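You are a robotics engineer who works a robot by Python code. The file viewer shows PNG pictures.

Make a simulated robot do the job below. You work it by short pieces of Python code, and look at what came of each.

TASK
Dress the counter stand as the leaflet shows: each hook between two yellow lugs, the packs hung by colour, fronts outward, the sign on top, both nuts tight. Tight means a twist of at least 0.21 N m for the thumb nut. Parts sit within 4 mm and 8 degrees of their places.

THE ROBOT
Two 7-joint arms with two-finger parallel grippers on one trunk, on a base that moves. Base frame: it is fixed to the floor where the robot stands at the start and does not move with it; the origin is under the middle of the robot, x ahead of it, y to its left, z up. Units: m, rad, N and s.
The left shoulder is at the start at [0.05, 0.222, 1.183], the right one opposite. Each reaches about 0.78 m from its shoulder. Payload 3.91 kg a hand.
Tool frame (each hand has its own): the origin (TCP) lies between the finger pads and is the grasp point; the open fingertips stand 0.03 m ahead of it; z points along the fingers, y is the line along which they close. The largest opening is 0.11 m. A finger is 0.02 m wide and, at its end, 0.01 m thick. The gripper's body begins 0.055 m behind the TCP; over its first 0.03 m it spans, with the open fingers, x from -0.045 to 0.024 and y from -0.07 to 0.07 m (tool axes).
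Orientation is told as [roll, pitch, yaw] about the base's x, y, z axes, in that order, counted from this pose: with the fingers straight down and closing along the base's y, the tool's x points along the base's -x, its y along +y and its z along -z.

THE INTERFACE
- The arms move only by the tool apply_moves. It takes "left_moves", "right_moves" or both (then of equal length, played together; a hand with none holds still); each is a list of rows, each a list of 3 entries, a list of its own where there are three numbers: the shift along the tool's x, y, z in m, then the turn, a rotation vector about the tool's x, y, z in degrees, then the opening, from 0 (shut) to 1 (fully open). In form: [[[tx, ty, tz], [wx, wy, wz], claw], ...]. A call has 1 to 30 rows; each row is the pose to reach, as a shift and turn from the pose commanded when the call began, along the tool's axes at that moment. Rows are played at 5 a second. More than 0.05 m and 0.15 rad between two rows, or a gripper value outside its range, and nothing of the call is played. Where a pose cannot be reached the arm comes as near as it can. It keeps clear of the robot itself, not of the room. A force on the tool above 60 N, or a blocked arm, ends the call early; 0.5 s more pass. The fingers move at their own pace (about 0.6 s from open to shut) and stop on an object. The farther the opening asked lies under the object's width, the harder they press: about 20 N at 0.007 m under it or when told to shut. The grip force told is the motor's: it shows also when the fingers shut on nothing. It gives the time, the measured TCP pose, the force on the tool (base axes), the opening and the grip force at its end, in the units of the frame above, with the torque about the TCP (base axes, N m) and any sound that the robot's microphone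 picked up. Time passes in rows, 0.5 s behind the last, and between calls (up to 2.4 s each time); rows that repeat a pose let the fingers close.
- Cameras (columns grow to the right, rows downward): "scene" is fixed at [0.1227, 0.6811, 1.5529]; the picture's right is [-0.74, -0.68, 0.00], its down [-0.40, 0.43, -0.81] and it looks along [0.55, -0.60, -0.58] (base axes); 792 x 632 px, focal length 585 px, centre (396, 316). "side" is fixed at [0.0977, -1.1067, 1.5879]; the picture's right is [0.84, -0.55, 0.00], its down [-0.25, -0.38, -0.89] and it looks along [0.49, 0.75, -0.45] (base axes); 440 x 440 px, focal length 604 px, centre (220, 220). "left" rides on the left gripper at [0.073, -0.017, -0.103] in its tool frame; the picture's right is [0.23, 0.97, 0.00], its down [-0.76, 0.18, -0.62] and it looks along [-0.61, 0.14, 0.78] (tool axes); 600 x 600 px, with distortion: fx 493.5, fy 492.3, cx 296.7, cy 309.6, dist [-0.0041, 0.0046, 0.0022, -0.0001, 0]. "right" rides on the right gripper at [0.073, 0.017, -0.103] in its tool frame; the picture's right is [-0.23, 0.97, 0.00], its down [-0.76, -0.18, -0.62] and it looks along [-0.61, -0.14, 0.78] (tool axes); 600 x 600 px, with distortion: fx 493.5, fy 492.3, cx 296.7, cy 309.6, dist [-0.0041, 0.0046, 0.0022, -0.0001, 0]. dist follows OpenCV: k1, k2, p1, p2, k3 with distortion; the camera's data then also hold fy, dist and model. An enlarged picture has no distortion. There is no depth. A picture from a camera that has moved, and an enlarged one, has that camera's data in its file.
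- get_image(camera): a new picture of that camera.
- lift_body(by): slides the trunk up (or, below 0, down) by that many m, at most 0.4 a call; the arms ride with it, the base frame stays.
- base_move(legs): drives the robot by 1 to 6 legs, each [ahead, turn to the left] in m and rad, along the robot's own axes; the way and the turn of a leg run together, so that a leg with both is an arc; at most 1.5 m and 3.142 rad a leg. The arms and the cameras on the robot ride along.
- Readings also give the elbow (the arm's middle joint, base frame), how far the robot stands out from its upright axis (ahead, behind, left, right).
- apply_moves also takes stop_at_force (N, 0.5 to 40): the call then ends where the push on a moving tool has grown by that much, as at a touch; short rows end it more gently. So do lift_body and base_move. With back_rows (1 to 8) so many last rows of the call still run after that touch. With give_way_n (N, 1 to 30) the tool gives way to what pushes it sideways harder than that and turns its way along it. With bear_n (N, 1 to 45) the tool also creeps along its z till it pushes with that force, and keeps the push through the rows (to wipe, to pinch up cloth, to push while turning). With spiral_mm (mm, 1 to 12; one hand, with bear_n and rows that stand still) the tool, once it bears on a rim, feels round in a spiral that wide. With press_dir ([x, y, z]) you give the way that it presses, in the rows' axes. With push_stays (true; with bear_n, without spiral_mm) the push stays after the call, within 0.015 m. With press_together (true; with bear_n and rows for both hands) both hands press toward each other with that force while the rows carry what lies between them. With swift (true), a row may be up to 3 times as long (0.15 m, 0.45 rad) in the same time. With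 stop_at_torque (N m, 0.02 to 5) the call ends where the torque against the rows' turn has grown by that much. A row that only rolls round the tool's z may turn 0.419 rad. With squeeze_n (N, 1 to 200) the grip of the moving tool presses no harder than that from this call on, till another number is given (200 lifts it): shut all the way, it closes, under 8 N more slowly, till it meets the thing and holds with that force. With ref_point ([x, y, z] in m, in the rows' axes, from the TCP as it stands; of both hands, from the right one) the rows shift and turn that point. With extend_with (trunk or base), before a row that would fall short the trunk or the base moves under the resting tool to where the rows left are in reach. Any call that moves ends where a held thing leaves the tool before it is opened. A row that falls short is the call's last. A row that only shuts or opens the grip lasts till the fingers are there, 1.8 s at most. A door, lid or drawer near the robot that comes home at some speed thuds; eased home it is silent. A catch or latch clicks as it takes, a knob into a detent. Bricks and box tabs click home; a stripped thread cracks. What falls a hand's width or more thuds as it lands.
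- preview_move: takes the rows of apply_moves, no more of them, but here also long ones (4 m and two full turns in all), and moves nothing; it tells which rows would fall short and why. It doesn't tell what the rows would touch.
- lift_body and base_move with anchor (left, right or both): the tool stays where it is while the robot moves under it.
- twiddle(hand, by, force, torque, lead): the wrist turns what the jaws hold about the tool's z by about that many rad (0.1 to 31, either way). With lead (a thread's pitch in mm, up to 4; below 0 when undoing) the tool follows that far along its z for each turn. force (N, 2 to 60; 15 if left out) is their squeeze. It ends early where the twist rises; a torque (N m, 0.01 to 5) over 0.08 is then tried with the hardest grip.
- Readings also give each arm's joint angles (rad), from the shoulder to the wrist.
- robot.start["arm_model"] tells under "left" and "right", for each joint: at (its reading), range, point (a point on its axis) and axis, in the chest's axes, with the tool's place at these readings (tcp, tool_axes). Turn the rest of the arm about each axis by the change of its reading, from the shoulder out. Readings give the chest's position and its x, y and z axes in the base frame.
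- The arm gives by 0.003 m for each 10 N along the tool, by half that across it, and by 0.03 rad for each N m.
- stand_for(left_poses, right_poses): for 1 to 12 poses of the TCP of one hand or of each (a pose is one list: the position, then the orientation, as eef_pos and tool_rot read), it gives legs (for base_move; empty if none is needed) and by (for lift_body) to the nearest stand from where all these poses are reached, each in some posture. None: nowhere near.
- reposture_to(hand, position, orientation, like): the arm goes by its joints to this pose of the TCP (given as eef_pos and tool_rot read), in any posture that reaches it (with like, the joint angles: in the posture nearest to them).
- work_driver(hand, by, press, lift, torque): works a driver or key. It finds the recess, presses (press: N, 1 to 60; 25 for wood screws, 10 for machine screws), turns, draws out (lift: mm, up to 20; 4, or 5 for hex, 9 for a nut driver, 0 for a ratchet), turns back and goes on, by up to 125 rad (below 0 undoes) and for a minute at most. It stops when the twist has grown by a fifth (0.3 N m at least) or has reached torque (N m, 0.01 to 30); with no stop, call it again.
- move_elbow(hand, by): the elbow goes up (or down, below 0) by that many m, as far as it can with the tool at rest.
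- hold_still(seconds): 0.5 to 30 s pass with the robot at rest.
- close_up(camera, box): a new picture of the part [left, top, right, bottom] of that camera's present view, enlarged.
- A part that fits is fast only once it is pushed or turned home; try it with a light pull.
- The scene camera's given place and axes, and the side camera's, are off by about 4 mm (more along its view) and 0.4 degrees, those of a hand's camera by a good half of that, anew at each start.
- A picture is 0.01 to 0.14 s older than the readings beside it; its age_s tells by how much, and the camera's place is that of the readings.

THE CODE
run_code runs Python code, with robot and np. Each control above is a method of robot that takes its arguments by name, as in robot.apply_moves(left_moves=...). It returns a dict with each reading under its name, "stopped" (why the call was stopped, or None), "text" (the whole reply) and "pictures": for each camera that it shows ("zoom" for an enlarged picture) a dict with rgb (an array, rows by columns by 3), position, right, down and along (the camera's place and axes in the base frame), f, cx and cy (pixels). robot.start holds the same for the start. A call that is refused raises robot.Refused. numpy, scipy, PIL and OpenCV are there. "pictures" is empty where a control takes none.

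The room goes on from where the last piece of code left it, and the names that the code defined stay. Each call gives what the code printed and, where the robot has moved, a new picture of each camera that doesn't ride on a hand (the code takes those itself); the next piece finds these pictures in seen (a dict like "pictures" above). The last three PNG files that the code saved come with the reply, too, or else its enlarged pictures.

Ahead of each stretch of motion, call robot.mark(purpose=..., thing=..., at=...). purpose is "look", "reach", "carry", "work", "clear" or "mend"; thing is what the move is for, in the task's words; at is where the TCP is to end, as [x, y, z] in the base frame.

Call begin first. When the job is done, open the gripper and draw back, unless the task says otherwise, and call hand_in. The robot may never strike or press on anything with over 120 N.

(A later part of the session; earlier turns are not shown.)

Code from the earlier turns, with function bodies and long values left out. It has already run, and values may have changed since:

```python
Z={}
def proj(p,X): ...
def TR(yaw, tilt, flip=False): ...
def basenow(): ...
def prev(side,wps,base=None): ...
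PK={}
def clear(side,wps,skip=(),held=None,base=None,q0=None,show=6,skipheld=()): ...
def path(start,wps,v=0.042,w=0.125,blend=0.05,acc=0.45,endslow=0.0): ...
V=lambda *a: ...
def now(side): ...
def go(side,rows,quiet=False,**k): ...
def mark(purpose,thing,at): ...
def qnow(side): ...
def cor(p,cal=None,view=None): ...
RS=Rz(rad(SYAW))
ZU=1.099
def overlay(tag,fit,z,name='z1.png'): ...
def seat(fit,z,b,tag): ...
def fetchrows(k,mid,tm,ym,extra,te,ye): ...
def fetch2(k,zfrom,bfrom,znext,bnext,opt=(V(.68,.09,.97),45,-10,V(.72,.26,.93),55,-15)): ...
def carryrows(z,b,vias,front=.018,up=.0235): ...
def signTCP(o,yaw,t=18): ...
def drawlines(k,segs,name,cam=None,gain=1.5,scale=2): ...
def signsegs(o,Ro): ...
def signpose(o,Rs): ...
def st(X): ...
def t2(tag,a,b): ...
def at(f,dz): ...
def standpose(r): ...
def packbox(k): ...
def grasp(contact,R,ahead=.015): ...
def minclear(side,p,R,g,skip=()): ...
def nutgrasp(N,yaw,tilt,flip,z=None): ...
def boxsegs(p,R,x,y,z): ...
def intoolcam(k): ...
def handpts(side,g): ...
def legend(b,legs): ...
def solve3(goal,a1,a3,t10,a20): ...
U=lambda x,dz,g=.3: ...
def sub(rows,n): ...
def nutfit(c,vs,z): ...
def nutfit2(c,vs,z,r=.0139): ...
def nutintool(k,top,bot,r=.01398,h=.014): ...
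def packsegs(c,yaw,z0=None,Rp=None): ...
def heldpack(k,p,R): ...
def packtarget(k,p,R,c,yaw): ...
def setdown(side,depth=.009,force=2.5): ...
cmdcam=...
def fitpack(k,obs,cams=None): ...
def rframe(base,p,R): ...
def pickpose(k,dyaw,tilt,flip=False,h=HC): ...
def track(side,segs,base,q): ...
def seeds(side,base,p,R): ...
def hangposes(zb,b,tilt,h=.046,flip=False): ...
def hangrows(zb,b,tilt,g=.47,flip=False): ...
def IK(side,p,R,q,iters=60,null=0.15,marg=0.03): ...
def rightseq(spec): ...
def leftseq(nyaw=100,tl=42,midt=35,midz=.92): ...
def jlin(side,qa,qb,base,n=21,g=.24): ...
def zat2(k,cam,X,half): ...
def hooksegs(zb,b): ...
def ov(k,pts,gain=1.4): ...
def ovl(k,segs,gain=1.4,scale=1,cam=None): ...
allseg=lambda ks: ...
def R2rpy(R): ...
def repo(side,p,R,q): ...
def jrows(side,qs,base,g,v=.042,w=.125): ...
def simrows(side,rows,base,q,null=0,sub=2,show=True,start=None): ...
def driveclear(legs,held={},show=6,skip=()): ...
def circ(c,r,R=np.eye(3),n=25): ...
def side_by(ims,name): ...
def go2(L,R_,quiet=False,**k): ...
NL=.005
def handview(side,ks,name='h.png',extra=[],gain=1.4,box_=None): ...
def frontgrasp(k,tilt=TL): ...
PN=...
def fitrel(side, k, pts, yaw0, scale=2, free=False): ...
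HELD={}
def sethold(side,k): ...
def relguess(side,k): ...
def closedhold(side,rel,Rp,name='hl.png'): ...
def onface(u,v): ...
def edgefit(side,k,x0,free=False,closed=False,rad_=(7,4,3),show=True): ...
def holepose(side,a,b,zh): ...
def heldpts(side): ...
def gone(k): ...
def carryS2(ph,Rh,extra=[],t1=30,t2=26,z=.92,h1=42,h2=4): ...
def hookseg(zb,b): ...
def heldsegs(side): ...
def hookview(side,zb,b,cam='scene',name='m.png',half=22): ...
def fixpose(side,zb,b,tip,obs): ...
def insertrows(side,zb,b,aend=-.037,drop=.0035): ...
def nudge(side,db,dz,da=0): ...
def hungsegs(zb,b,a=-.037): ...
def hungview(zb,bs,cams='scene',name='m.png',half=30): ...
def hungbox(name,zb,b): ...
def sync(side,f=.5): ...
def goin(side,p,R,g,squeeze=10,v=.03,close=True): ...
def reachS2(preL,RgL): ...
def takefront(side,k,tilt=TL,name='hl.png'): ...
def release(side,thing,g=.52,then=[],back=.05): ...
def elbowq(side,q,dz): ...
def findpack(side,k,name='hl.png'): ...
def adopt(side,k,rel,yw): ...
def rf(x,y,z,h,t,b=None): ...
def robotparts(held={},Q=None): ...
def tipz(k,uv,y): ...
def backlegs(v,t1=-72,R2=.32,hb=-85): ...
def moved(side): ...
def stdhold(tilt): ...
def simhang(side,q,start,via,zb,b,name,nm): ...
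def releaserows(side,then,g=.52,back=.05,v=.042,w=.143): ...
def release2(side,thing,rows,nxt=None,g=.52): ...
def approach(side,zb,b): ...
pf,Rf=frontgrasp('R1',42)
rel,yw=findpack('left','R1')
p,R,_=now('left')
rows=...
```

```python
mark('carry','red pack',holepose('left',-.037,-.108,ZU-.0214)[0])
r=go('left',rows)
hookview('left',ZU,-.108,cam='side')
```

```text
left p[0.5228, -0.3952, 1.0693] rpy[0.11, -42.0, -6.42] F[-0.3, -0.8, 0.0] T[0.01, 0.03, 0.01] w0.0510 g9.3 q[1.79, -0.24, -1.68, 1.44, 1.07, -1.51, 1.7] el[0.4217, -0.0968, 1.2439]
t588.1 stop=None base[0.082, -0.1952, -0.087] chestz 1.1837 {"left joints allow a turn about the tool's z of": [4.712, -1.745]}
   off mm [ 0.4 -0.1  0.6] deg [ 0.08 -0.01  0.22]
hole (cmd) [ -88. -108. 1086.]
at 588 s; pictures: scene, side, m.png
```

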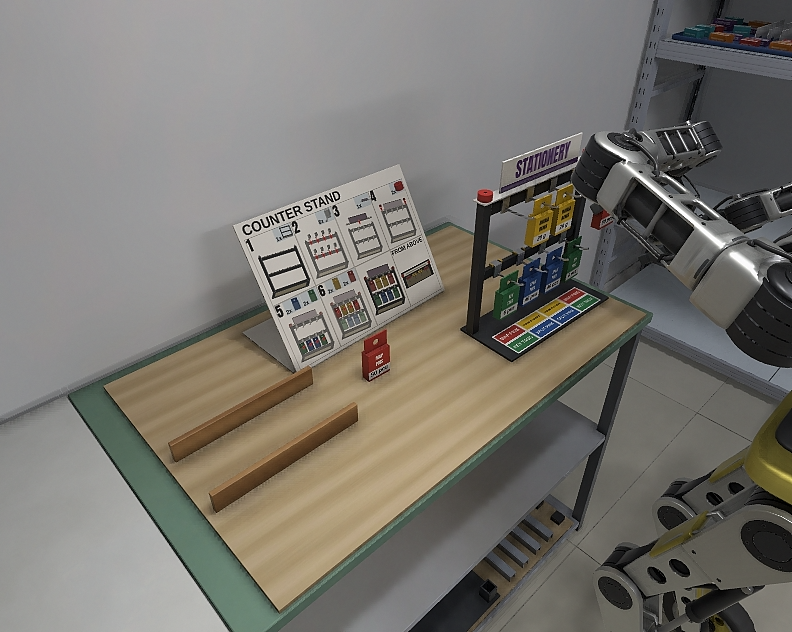

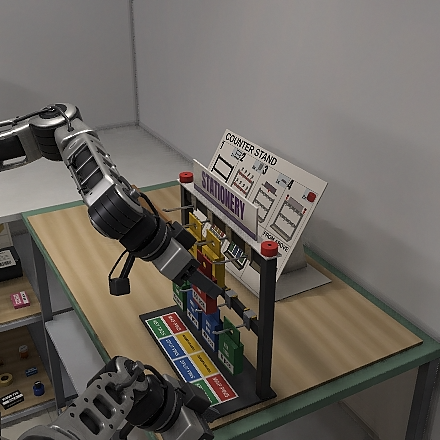

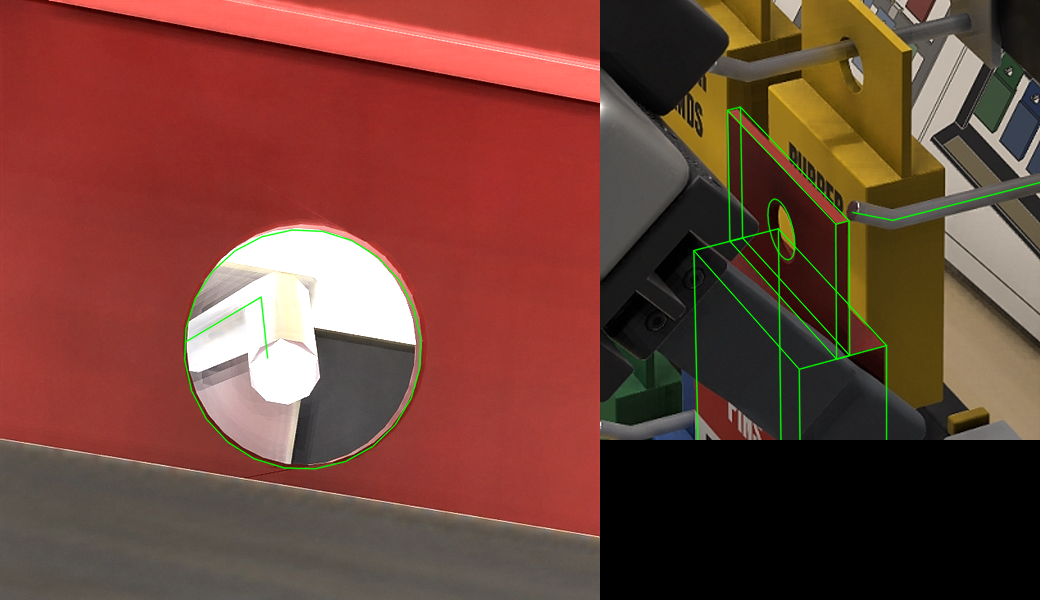

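```python
print(PN)
p,R,_=now('left'); o,Rp=HELD['left']; c=cor(Z['zside'])
for n in ('tl','tr'): print(n,proj(c,p+R@(o+Rp@np.array(PN[n]))))
from PIL import Image
im=Image.fromarray(Z['zside']['rgb']).crop((110,85,290,265)).resize((900,900),Image.BICUBIC); im.save('m.png')
```

```text
{'fbl': (-0.01, 0.026, 0), 'fbr': (-0.01, -0.026, 0), 'ftl': (-0.01, 0.026, 0.061), 'ftr': (-0.01, -0.026, 0.061), 'tl': (-0.0015, 0.026, 0.0933), 'tr': (-0.0015, -0.026, 0.0933), 'hole': (-0.0015, 0, 0.0775)}
tl [127.661  110.2876]
tr [235.8241 224.2354]
at 588 s; pictures: m.png
```

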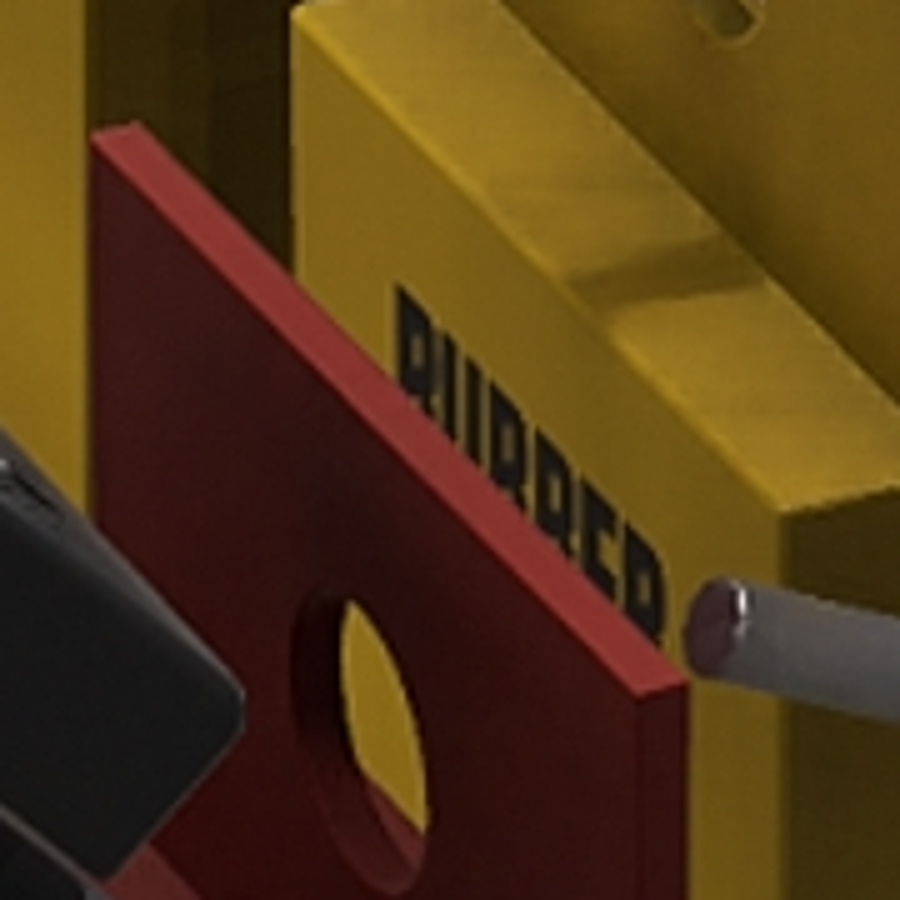

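```python
fixpose('left',ZU,-.108,(284,371),{'zside':{'tl':(128,112),'tr':(237.6,224.4)}})
rows=insertrows('left',ZU,-.108,drop=.0036)
print(clear('left',rows,base=basenow(),q0=qnow('left'),null=NL))
t=prev('left',rows)['text']; print(t[:200]); assert 'every row' in t
r=go('left',rows,stop_at_force=3)
hookview('left',ZU,-.108,cam='side')
```

```text
offset (a,b,z) mm [-0.1 -1.  -0.3] res [-0.2 -0.5  0.3  0.4  0.   0.7 -0.1 -0.1 -0.1]
  n=10 clear: finger-prS1.099_-0.108 -2@8, body-prS1.099_-0.108 19@9, body-prS1.099_-0.036 23@9, finger-hkS1.099_-0.108 29@9, finger-hY2 31@9, finger-hY2t 31@9
  ik err 0.0000 margin 0.15@9 [ 1.75 -0.25 -1.71  1.25  1.05 -1.4   1.56] end [ 1.75 -0.25 -1.71  1.25  1.05 -1.4   1.56]
[ 1.7461 -0.247  -1.708   1.251   1.0509 -1.4034  1.5574]
every row is in reach
left p[0.5747, -0.4003, 1.0612] rpy[-0.06, -41.88, -6.82] F[1.1, 0.2, -0.6] T[-0.02, -0.04, 0.0] w0.0510 g9.1 q[1.74, -0.24, -1.7, 1.25, 1.04, -1.41, 1.55] el[0.4274, -0.0995, 1.2328]
t590.7 stop=None base[0.082, -0.1952, -0.087] chestz 1.1837 {"left joints allow a turn about the tool's z of": [4.538, -1.92]}
   off mm [1.6 0.6 0.9] deg [-0.03  0.12 -0.3 ]
hole (cmd) [ -37.  -108.  1077.6]
at 591 s; pictures: scene, side, m.png
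```

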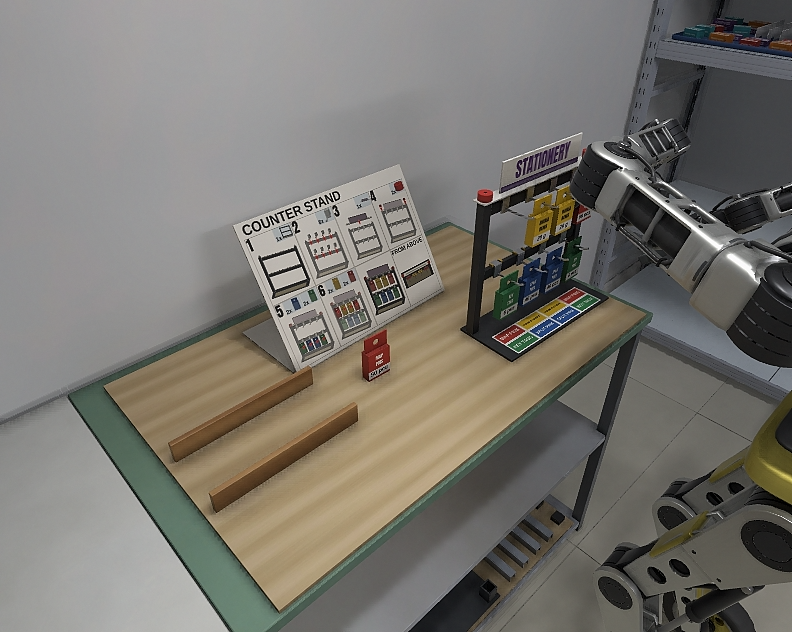

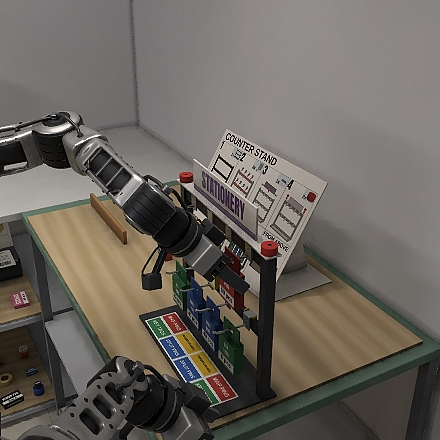

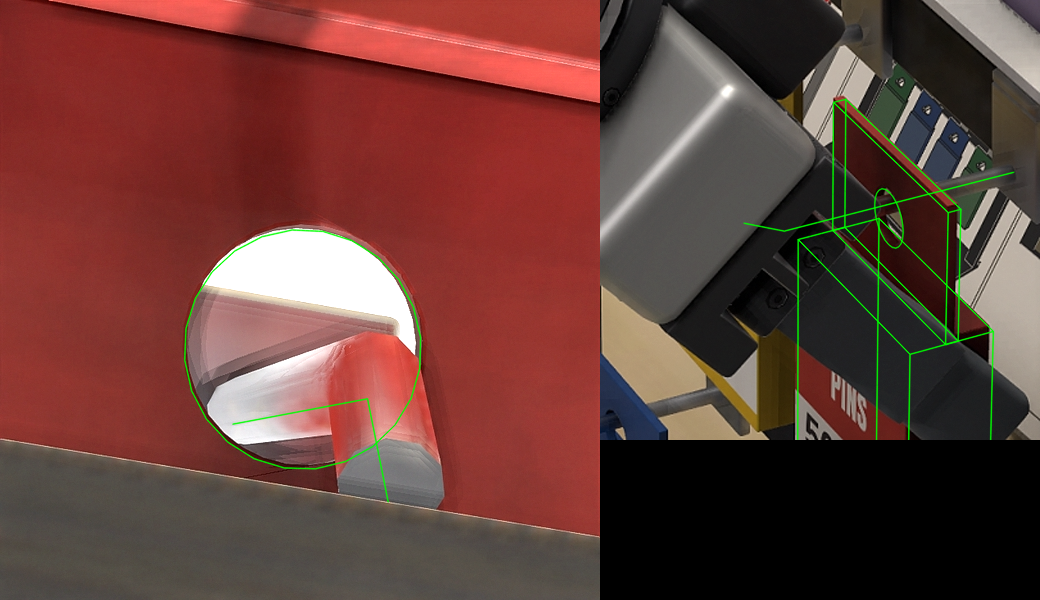

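```python
hungbox('hR1',ZU,-.108)
pf,Rf=frontgrasp('R2',42); print(pf)
rows=releaserows('left',[(V(.505,-.15,1.06),TR(-6,42),.66,.04),(V(.58,.03,1.0),TR(-6,42),.66,.04),(pf-Rf[:,2]*.055,Rf,.66)])
print(len(rows))
print(clear('left',rows[:4],base=basenow(),q0=qnow('left'),null=NL))
print(clear('left',rows[2:],base=basenow(),q0=qnow('left'),null=NL))
print(prev('left',rows)['text'][:300])
for r_ in rows: print(np.round(r_[0],3),st(r_[0]),round(r_[2],2))
```

```text
[0.7024 0.0865 0.8693]
18
  n=4 clear: finger-hR1 3@0, finger-hY2 6@0, finger-hR1t 7@0, finger-hY2t 9@0, finger-postR 23@0, body-prS1.099_-0.108 25@0
  ik err 0.0000 margin 0.16@0 [ 1.74 -0.24 -1.7   1.3   1.04 -1.43  1.59] end [ 1.79 -0.03 -1.69  1.76  1.04 -1.56  1.8 ]
[ 1.7863 -0.032  -1.6874  1.7572  1.0413 -1.5636  1.8011]
  n=16 clear: finger-R2t 23@15, finger-R2 28@15, finger-prS1.099_-0.036 35@0, finger-prS1.099_-0.108 36@0, finger-prS1.099_0.036 43@2, finger-hR1 43@0
  ik err 0.0000 margin 0.18@7 [ 1.81  0.84 -1.83  2.34  0.88 -1.37  1.6 ] end [ 1.56  1.1  -1.99  1.7   0.8  -0.62  1.06]
[ 1.556   1.1007 -1.9939  1.6992  0.8046 -0.6157  1.0621]
every row is in reach
[ 0.562 -0.4    1.06 ] [ -60.5 -107.9 1060.3] 0.52
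[ 0.534 -0.396  1.061] [ -89.3 -107.9 1060.7] 0.53
[ 0.508 -0.373  1.062] [-117.1  -87.8 1062.1] 0.61
[ 0.508 -0.332  1.062] [-122.4  -47.1 1061.7] 0.62
[ 0.507 -0.291  1.061] [-127.7   -6.5 1061.4] 0.63
[ 0.506 -0.25   1.061] [-132.9   34.1 1061. ] 0.64
[ 0.506 -0.209  1.061] [-138.2   74.8 1060.6] 0.65
[ 0.506 -0.168  1.059] [-142.3  115.5 1059.3] 0.65
[ 0.515 -0.129  1.052] [-138.8  155.6 1052.4] 0.66
[ 0.529 -0.092  1.041] [-128.5  193.5 1040.8] 0.66
[ 0.544 -0.056  1.029] [-117.7  231.2 1028.7] 0.66
[ 0.559 -0.02   1.017] [-106.9  268.8 1016.7] 0.66
[0.575 0.015 1.003] [ -94.7  305.4 1003.1] 0.66
[0.597 0.042 0.982] [-75.9 334.6 981.7] 0.66
[0.623 0.06  0.955] [-52.9 355.8 955.3] 0.66
[0.646 0.077 0.931] [-31.8 374.7 931.1] 0.66
[0.66  0.087 0.916] [-18.6 386.5 916. ] 0.66
[0.666 0.091 0.91 ] [-13.5 391.  910.2] 0.66
at 591 s; pictures: scene, side
```

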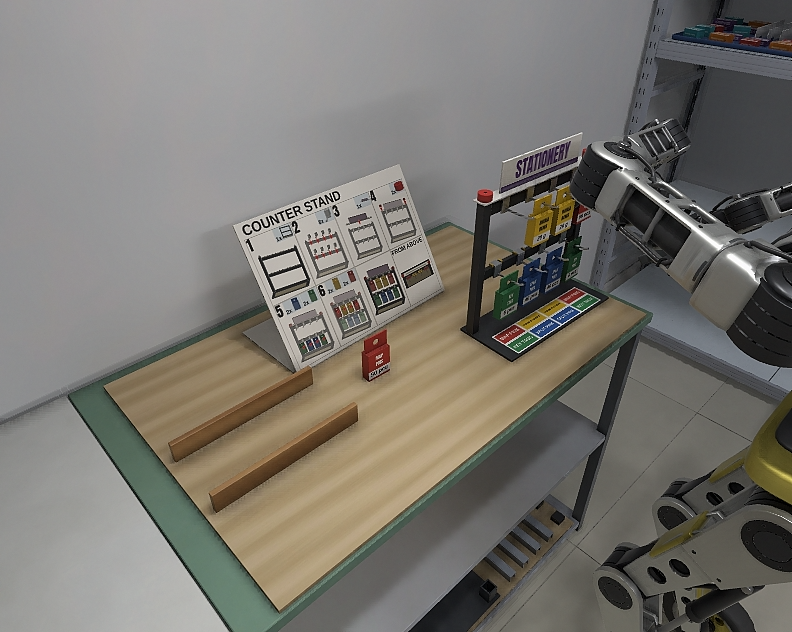

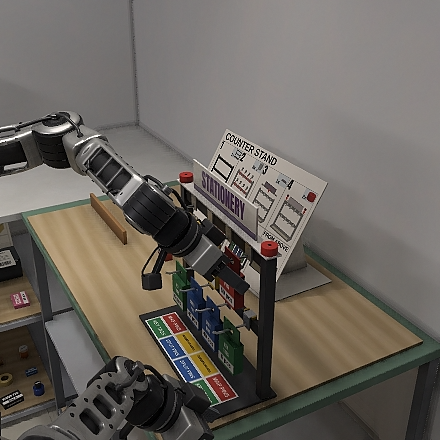

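```python
r=release2('left','red pack',rows,('second red pack',pf))
rel,yw=findpack('left','R2')
hungview(ZU,[.036,-.036,-.108],cams='side scene',half=60)
```

```text
left p[0.6683, 0.0899, 0.9128] rpy[-0.23, -41.94, -6.47] F[-0.6, 0.0, -1.3] T[0.03, 0.02, 0.02] w0.0731 g0.1 q[1.59, 1.09, -2.04, 1.69, 0.81, -0.6, 1.08] el[0.3322, 0.2572, 1.1782]
t595.6 stop=None base[0.082, -0.1952, -0.087] chestz 1.1851 {"left joints allow a turn about the tool's z of": [4.363, -2.094]}
   off mm [ 2.5 -0.8  2.6] deg [-0.16  0.08 -0.03]
edgefit rel [  48.4   -7.4 -102.7] yaw -7.1 roll/pitch [0. 0.] inliers 50/52
pack by cmd [0.7142 0.0833 0.8075] by meas [0.7167 0.0825 0.8101] model [0.715 0.085 0.   ]
at 596 s; pictures: scene, side, hl.png, m.png
```

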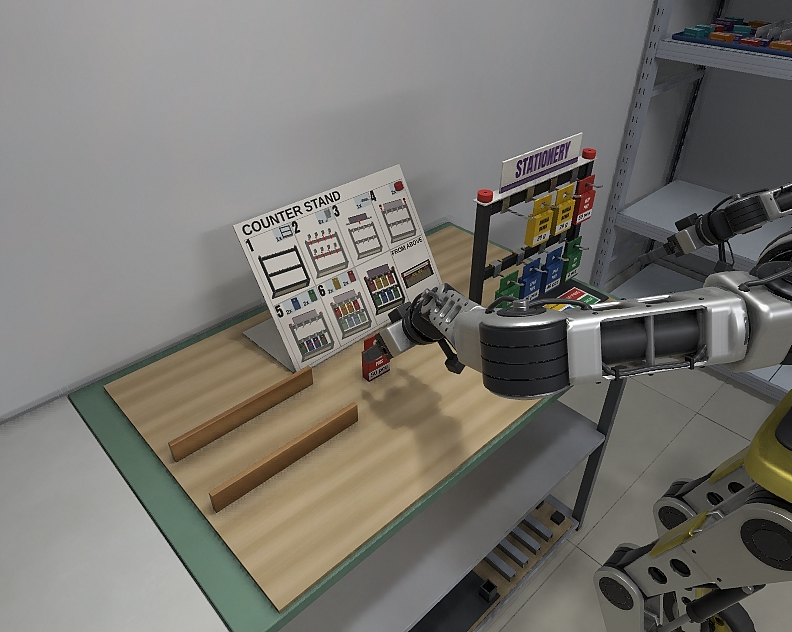

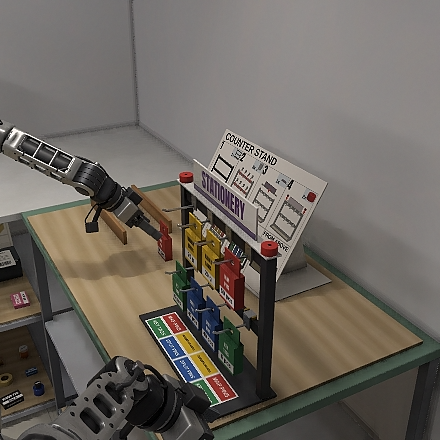

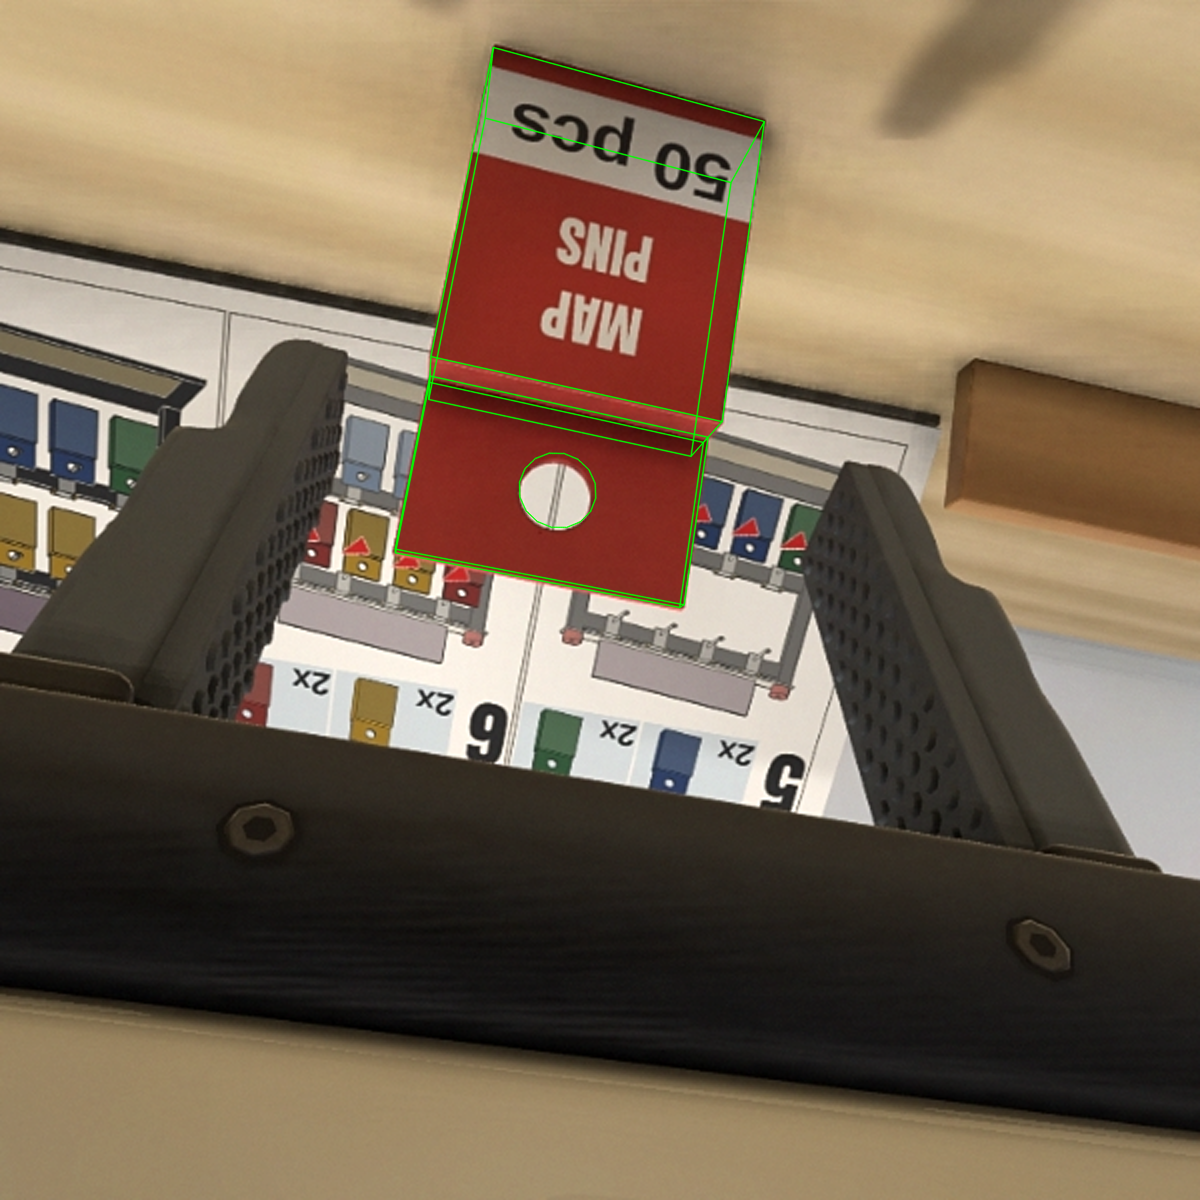

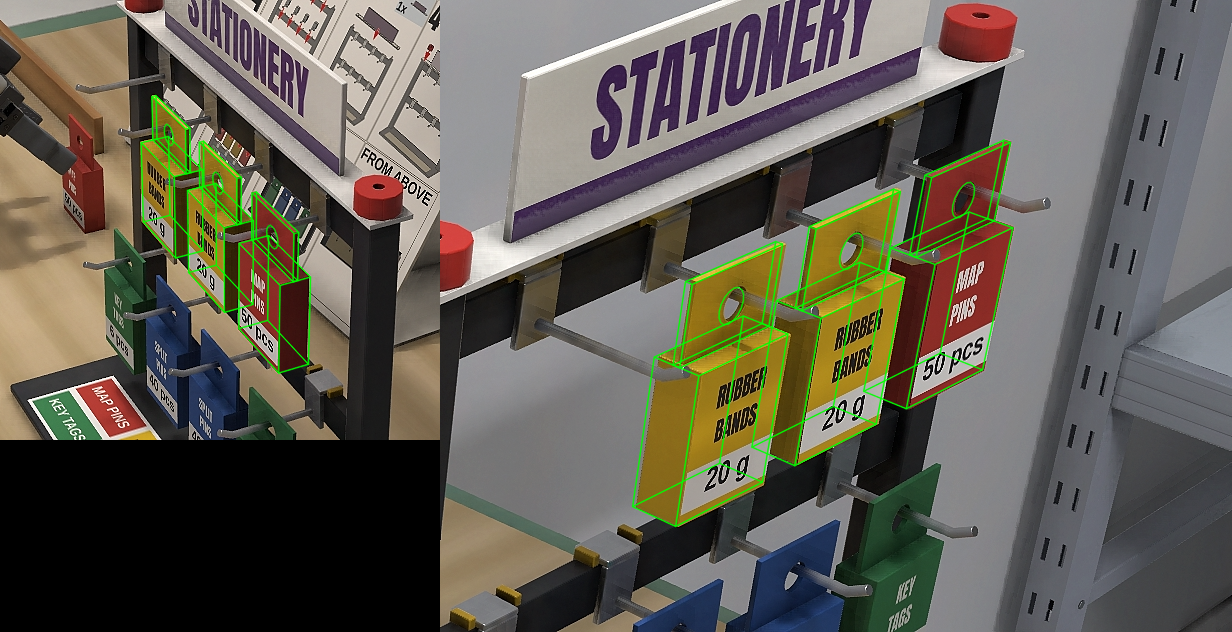

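```python
adopt('left','R2',rel,yw)
takefront('left','R2',42)
sync('left')
p,R,_=now('left')
rows=path((p,R,0),[(p+V(-.004,0,.05),R,0,.02),(V(.56,-.06,1.05),TR(-6,42),0,.04)]+approach('left',ZU,.108),w=.143,endslow=.3)
print(len(rows)); print(clear('left',rows,base=basenow(),q0=qnow('left'),null=NL,held=heldpts('left')))
print(prev('left',rows)['text'][:300])
for r_ in rows: print(np.round(r_[0],3),st(r_[0]))
```

```text
edgefit rel [ 11.   -1.  -59.3] yaw -7.1 roll/pitch [0. 0.] inliers 41/52
   nominal [ 12.6  -1.6 -60.1]
left p[0.705, 0.0849, 0.8677] rpy[-0.23, -41.77, -6.99] F[-0.2, 0.8, 0.8] T[0.0, 0.03, 0.04] w0.0512 g10.1 q[1.47, 0.93, -2.02, 1.44, 0.83, -0.48, 1.06] el[0.3657, 0.2278, 1.1576]
t598.4 stop=None base[0.082, -0.1952, -0.087] chestz 1.1851 {'left_mean force': [-0.25, -0.11, 0.01], 'right_mean force': [-0.02, -0.15, -0.14], "left joints allow a turn about the tool's z of": [4.538, -3.84]}
   off mm [ 3.4  0.1 -1.6] deg [-0.14  0.25 -0.09]
edgefit rel [ 11.4  -1.2 -59.4] yaw -7.4 roll/pitch [-0.  0.] inliers 35/52
   before, centred [ 11.   -1.4 -59.3]
   in tool [31.3  0.2 51.8]
13
  n=13 clear: held-table 10@0, held-prS1.099_0.108 11@12, finger-prS1.099_0.108 17@12, held-hY1 37@12, finger-table 41@0, finger-hY1 42@12
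  ik err 0.0000 margin 0.26@8 [ 1.83  0.81 -1.8   2.26  0.94 -1.35  1.54] end [ 1.82  0.51 -1.74  2.11  1.   -1.44  1.65]
[ 1.8248  0.5086 -1.745   2.1053  0.9972 -1.4362  1.6506]
every row is in reach
[0.702 0.085 0.879] [ 23.5 389.4 879.1]
[0.7   0.084 0.908] [ 20.7 388.4 907.5]
[0.68  0.065 0.936] [  3.8 367.3 936.4]
[0.657 0.04  0.959] [-17.  340.  958.9]
[0.633 0.016 0.981] [-37.8 312.6 981.4]
[ 0.609 -0.009  1.004] [ -58.7  285.3 1003.8]
[ 0.585 -0.034  1.026] [ -79.5  258.  1026.3]
[ 0.563 -0.063  1.046] [ -97.8  226.9 1045.6]
[ 0.548 -0.099  1.056] [-108.8  188.9 1055.8]
[ 0.536 -0.138  1.062] [-116.   149.  1061.5]
[ 0.527 -0.169  1.066] [-121.6  116.9 1066.1]
[ 0.541 -0.18   1.067] [-107.1  107.8 1067.4]
[ 0.548 -0.181  1.067] [ -99.4  107.8 1067.4]
at 598 s; pictures: scene, side, hl.png
```

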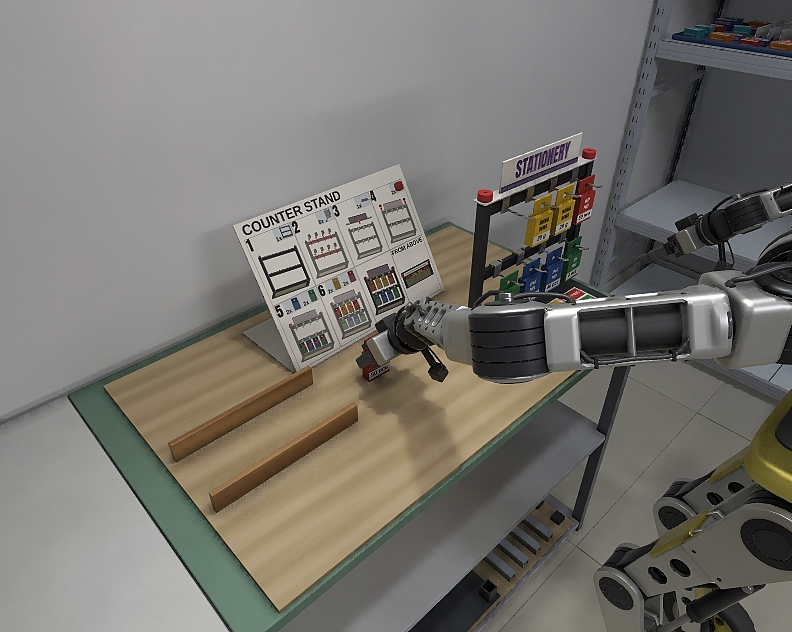

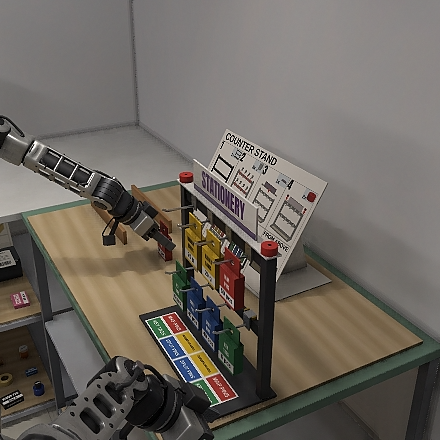

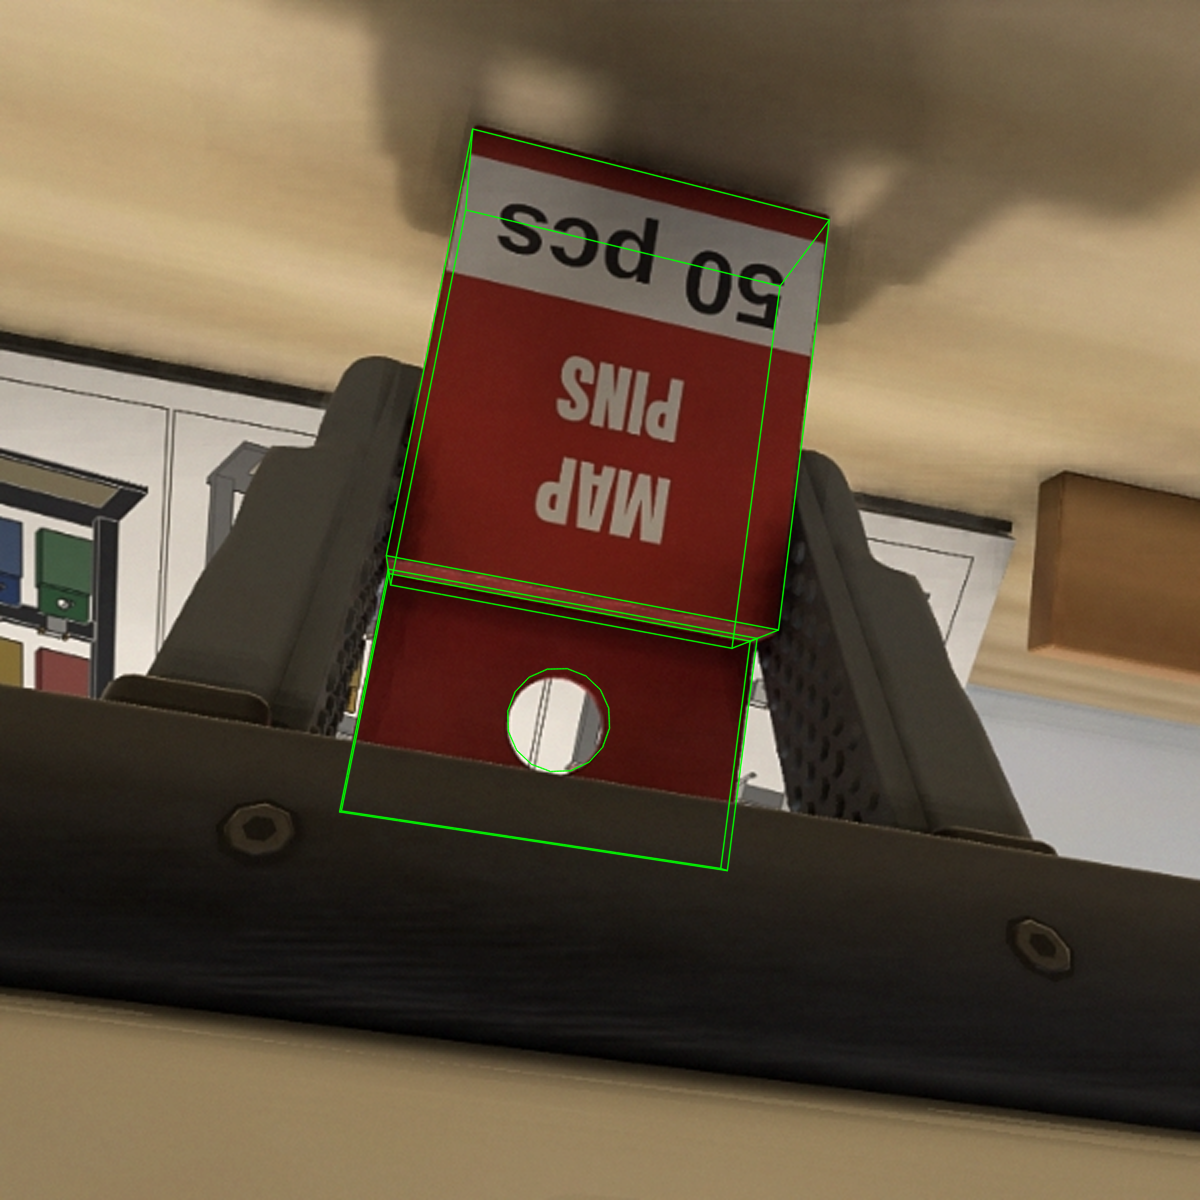

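```python
mark('carry','second red pack',holepose('left',-.037,.108,ZU-.0214)[0])
r=go('left',rows)
hookview('left',ZU,.108,cam='side')
p,R,_=now('left'); o,Rp=HELD['left']; c=cor(Z['zside'])
uv={n:proj(c,p+R@(o+Rp@np.array(PN[n]))) for n in ('tl','tr')}; print(uv, 'tip',proj(cmdcam('hz'),hookseg(ZU,.108)[-1]))
Image.fromarray(Z['zside']['rgb']).crop((110,85,290,265)).resize((900,900),Image.BICUBIC).save('m2.png')
```

```text
left p[0.5467, -0.1817, 1.0674] rpy[0.06, -42.0, -6.82] F[0.0, -1.4, -0.9] T[0.01, 0.0, -0.01] w0.0512 g9.2 q[1.88, 0.5, -1.79, 2.11, 1.03, -1.4, 1.68] el[0.4228, 0.1183, 1.2592]
t601.5 stop=None base[0.082, -0.1952, -0.087] chestz 1.1824 {"left joints allow a turn about the tool's z of": [5.061, -1.92]}
   off mm [-1.4 -0.9 -0. ] deg [ 0.04 -0.   -0.22]
hole (cmd) [ -88.  108. 1086.]
{'tl': array([144.3176, 129.7517]), 'tr': array([222.1773, 211.7754])} tip [266.8329 356.4047]
at 601 s; pictures: scene, side, m.png, m2.png
```

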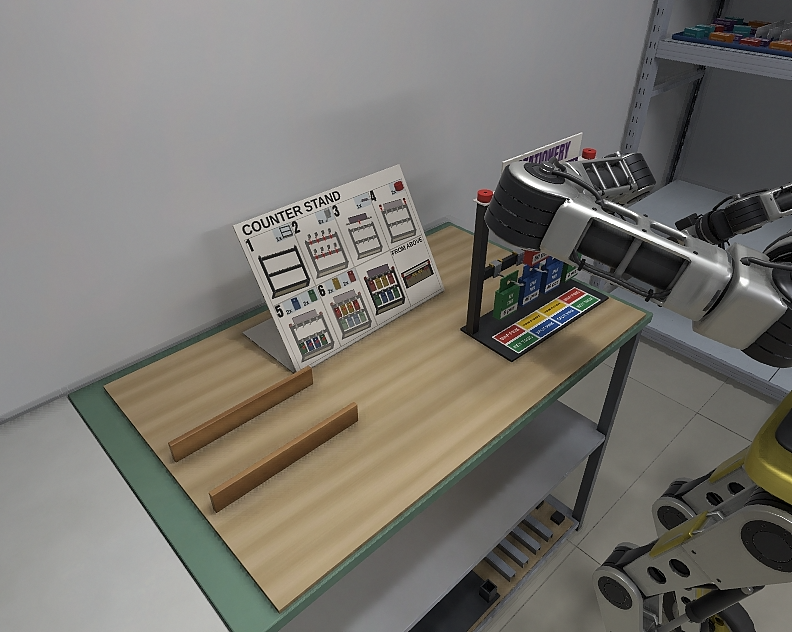

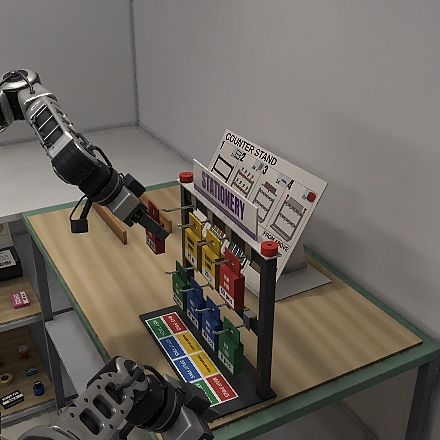

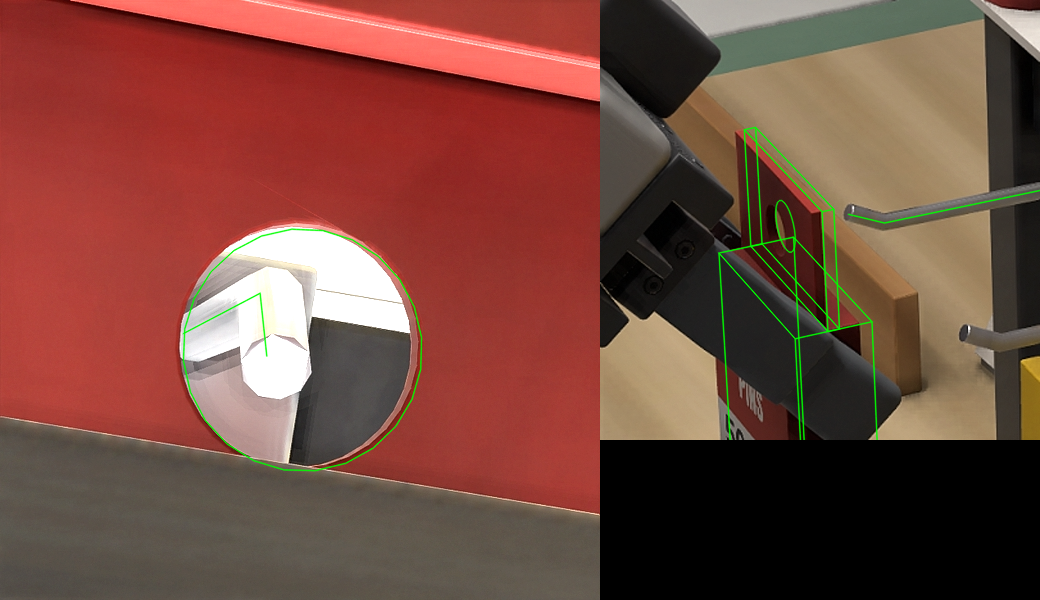

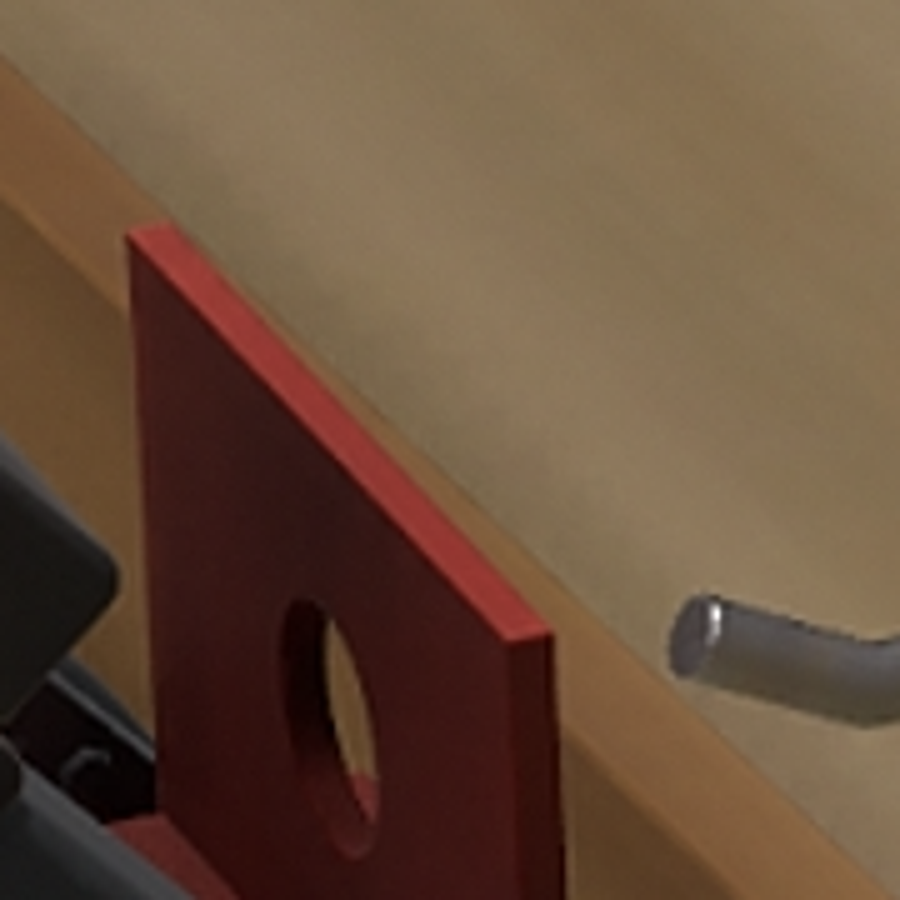

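```python
fixpose('left',ZU,.108,(281,370),{'zside':{'tl':(135,132),'tr':(211,213.6)}})
rows=insertrows('left',ZU,.108,drop=.0038)
print(clear('left',[(a_,b_,.47) for a_,b_,_ in rows],base=basenow(),q0=qnow('left'),null=NL))
t=prev('left',rows)['text']; print(t[:200]); assert 'every row' in t
r=go('left',rows,stop_at_force=3)
hookview('left',ZU,.108,cam='side')
```

```text
offset (a,b,z) mm [-2.9 -1.2 -0.2] res [-0.2 -0.7 -0.   0.6  0.4  0.8 -0.2  0.  -0. ]
  n=11 clear: finger-hY1 5@10, finger-hY1t 5@10, finger-postL 12@10, body-prS1.099_0.108 17@10, body-prS1.099_0.036 21@10, finger-prS1.099_0.108 24@7
  ik err 0.0000 margin 0.41@0 [ 1.88  0.49 -1.79  2.11  1.03 -1.4   1.68] end [ 1.83  0.47 -1.8   1.91  1.   -1.31  1.55]
[ 1.8281  0.4667 -1.7996  1.9121  1.0049 -1.3091  1.5485]
every row is in reach
left p[0.6009, -0.1849, 1.059] rpy[0.11, -42.0, -6.82] F[-0.7, 0.5, -1.5] T[0.03, 0.01, 0.01] w0.0512 g9.5 q[1.83, 0.47, -1.81, 1.91, 1.0, -1.3, 1.55] el[0.4346, 0.1089, 1.2503]
t604.2 stop=None base[0.0821, -0.1952, -0.087] chestz 1.1852 {"left joints allow a turn about the tool's z of": [4.887, -2.793]}
   off mm [2.1 1.8 0.2] deg [ 0.08 -0.01 -0.18]
hole (cmd) [ -37.   108.  1077.4]
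at 604 s; pictures: scene, side, m.png
```

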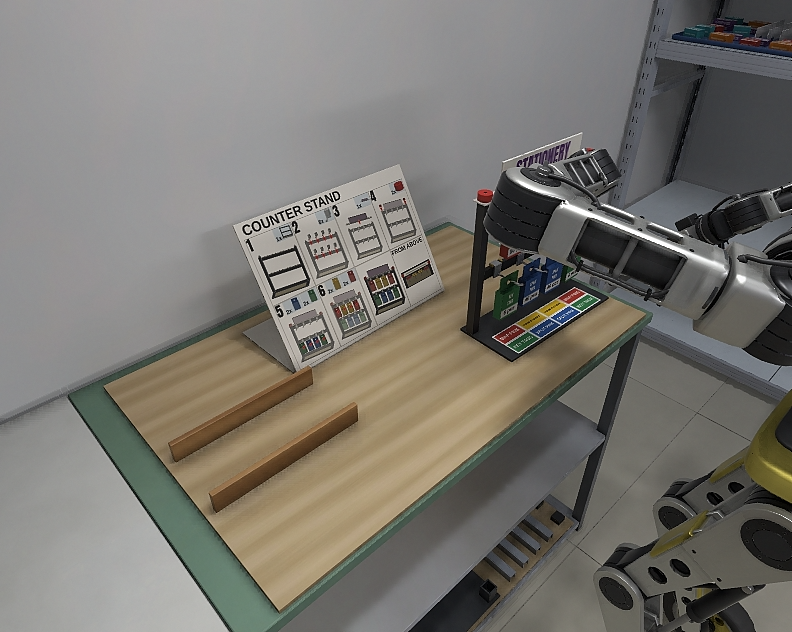

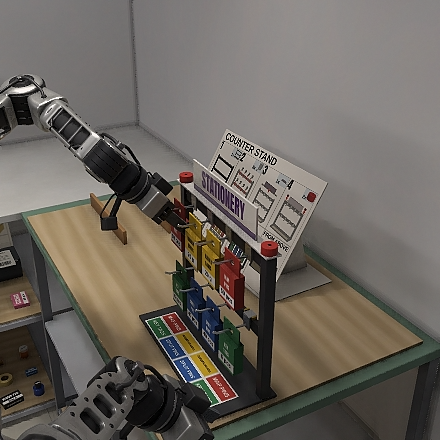

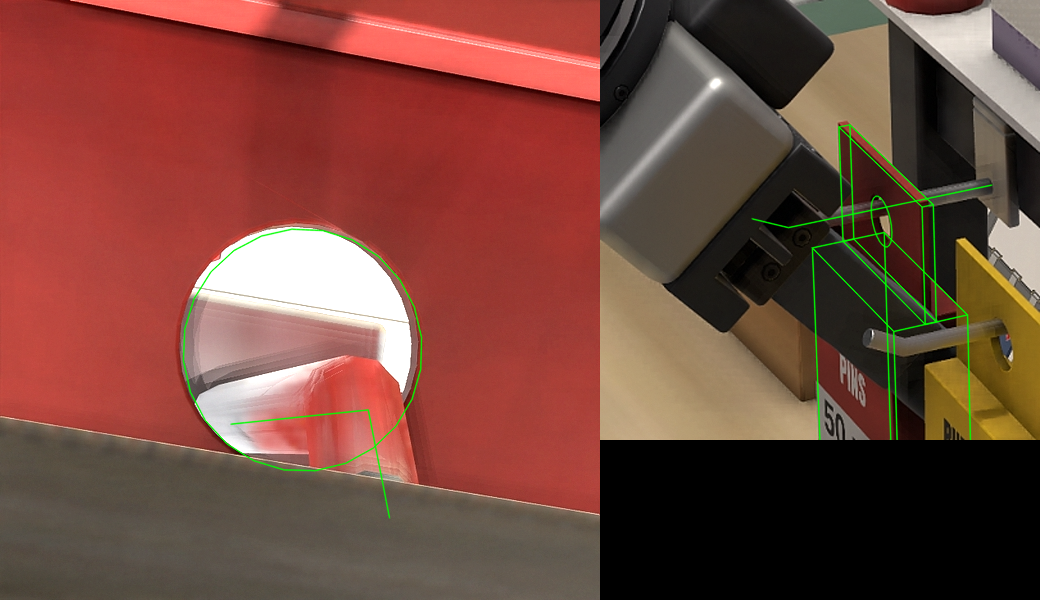

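```python
hungbox('hR2',ZU,.108)
p,R,_=now('left')
pend=p+RS@V(-.16,0,.01)
rows=releaserows('left',[(pend,R,1.)])
print(clear('left',rows,base=basenow(),q0=qnow('left'),null=NL))
print(prev('left',rows)['text'][:300])
for r_ in rows: print(np.round(r_[0],3),st(r_[0]),round(r_[2],2))
```

```text
n=7 clear: finger-hR2 2@0, finger-hR2t 5@0, finger-hY1 6@0, finger-hY1t 7@0, finger-postL 19@0, body-prS1.099_0.108 22@0
  ik err 0.0000 margin 0.06@6 [ 1.91  0.45 -1.73  2.46  1.09 -1.63  2.  ] end [ 1.91  0.45 -1.73  2.46  1.09 -1.63  2.  ]
[ 1.9108  0.451  -1.7294  2.456   1.0855 -1.6255  1.9974]
every row is in reach
[ 0.591 -0.186  1.059] [ -56.8  107.8 1058.8] 0.52
[ 0.568 -0.183  1.059] [ -79.9  107.8 1058.9] 0.52
[ 0.532 -0.179  1.061] [-115.6  107.8 1061.1] 0.61
[ 0.495 -0.175  1.064] [-152.8  107.8 1064.1] 0.77
[ 0.465 -0.171  1.067] [-183.2  107.8 1066.7] 0.89
[ 0.447 -0.169  1.068] [-201.7  107.8 1068.3] 0.97
[ 0.44  -0.168  1.069] [-208.4  107.8 1068.8] 1.0
at 604 s; pictures: scene, side
```

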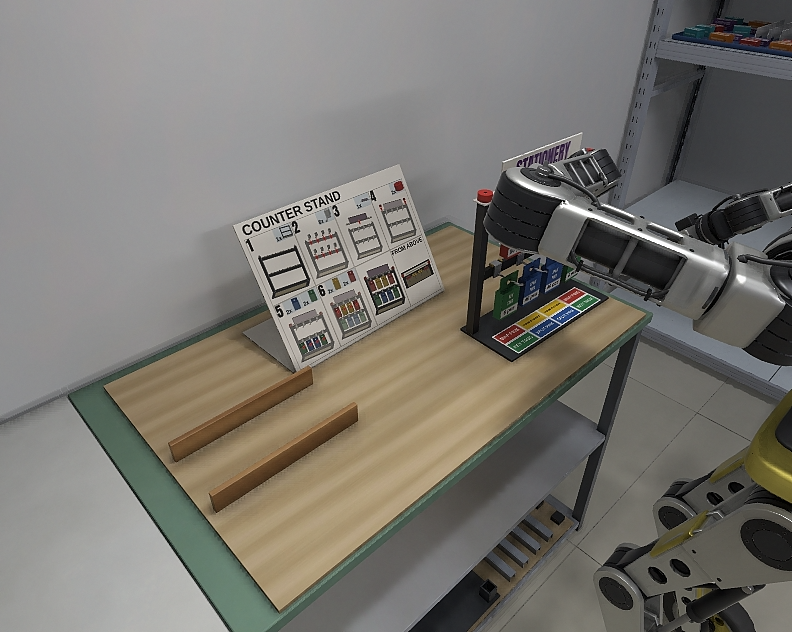

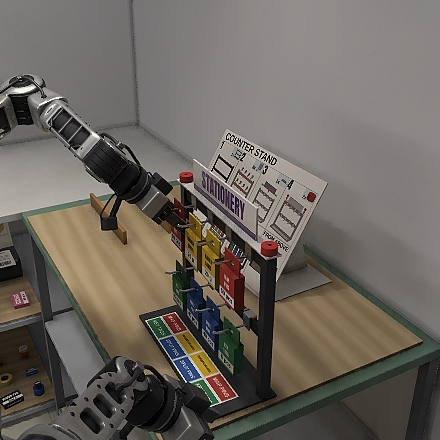

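```python
pend=p+RS@V(-.155,0,-.055)
rows=releaserows('left',[(pend,R,1.)])
print(clear('left',rows[2:],base=basenow(),q0=qnow('left'),null=NL))
t=prev('left',rows)['text']; assert 'every row' in t,t
mark('clear','second red pack',pend)
r=go('left',[(p,R,.52)],quiet=True); assert r['left_gripper_width']>.055 and r['left_gripper_force']<3
r=go('left',rows)
hungview(ZU,[.108,.036,-.036,-.108],cams='side scene',half=62)
Image.fromarray(robot.get_image(camera='left')['pictures']['left']['rgb'][::-1,::-1]).resize((1000,1000),Image.BICUBIC).save('hl.png')
```

```text
n=5 clear: finger-hY1 45@0, finger-prS1.099_0.036 46@0, finger-hR2 46@0, finger-prS1.099_0.108 51@0, finger-hY1t 57@0, finger-hR2t 57@0
  ik err 0.0000 margin 0.08@4 [ 1.75  0.41 -1.9   2.43  0.82 -1.61  2.07] end [ 1.75  0.41 -1.9   2.43  0.82 -1.61  2.07]
[ 1.7538  0.4146 -1.8999  2.4341  0.8243 -1.6111  2.0665]
left p[0.4473, -0.1669, 1.003] rpy[0.06, -42.23, -6.76] F[0.3, 0.0, 0.3] T[-0.01, -0.03, 0.01] w0.1095 g0.0 q[1.77, 0.42, -1.91, 2.44, 0.83, -1.61, 2.07] el[0.4374, 0.096, 1.2286]
t606.6 stop=None base[0.0821, -0.1952, -0.087] chestz 1.1825 {"left joints allow a turn about the tool's z of": [4.363, -1.396]}
   off mm [ 2.5  2.1 -0.8] deg [ 0.02 -0.23 -0.16]
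at 607 s; pictures: scene, side, m.png, hl.png
```

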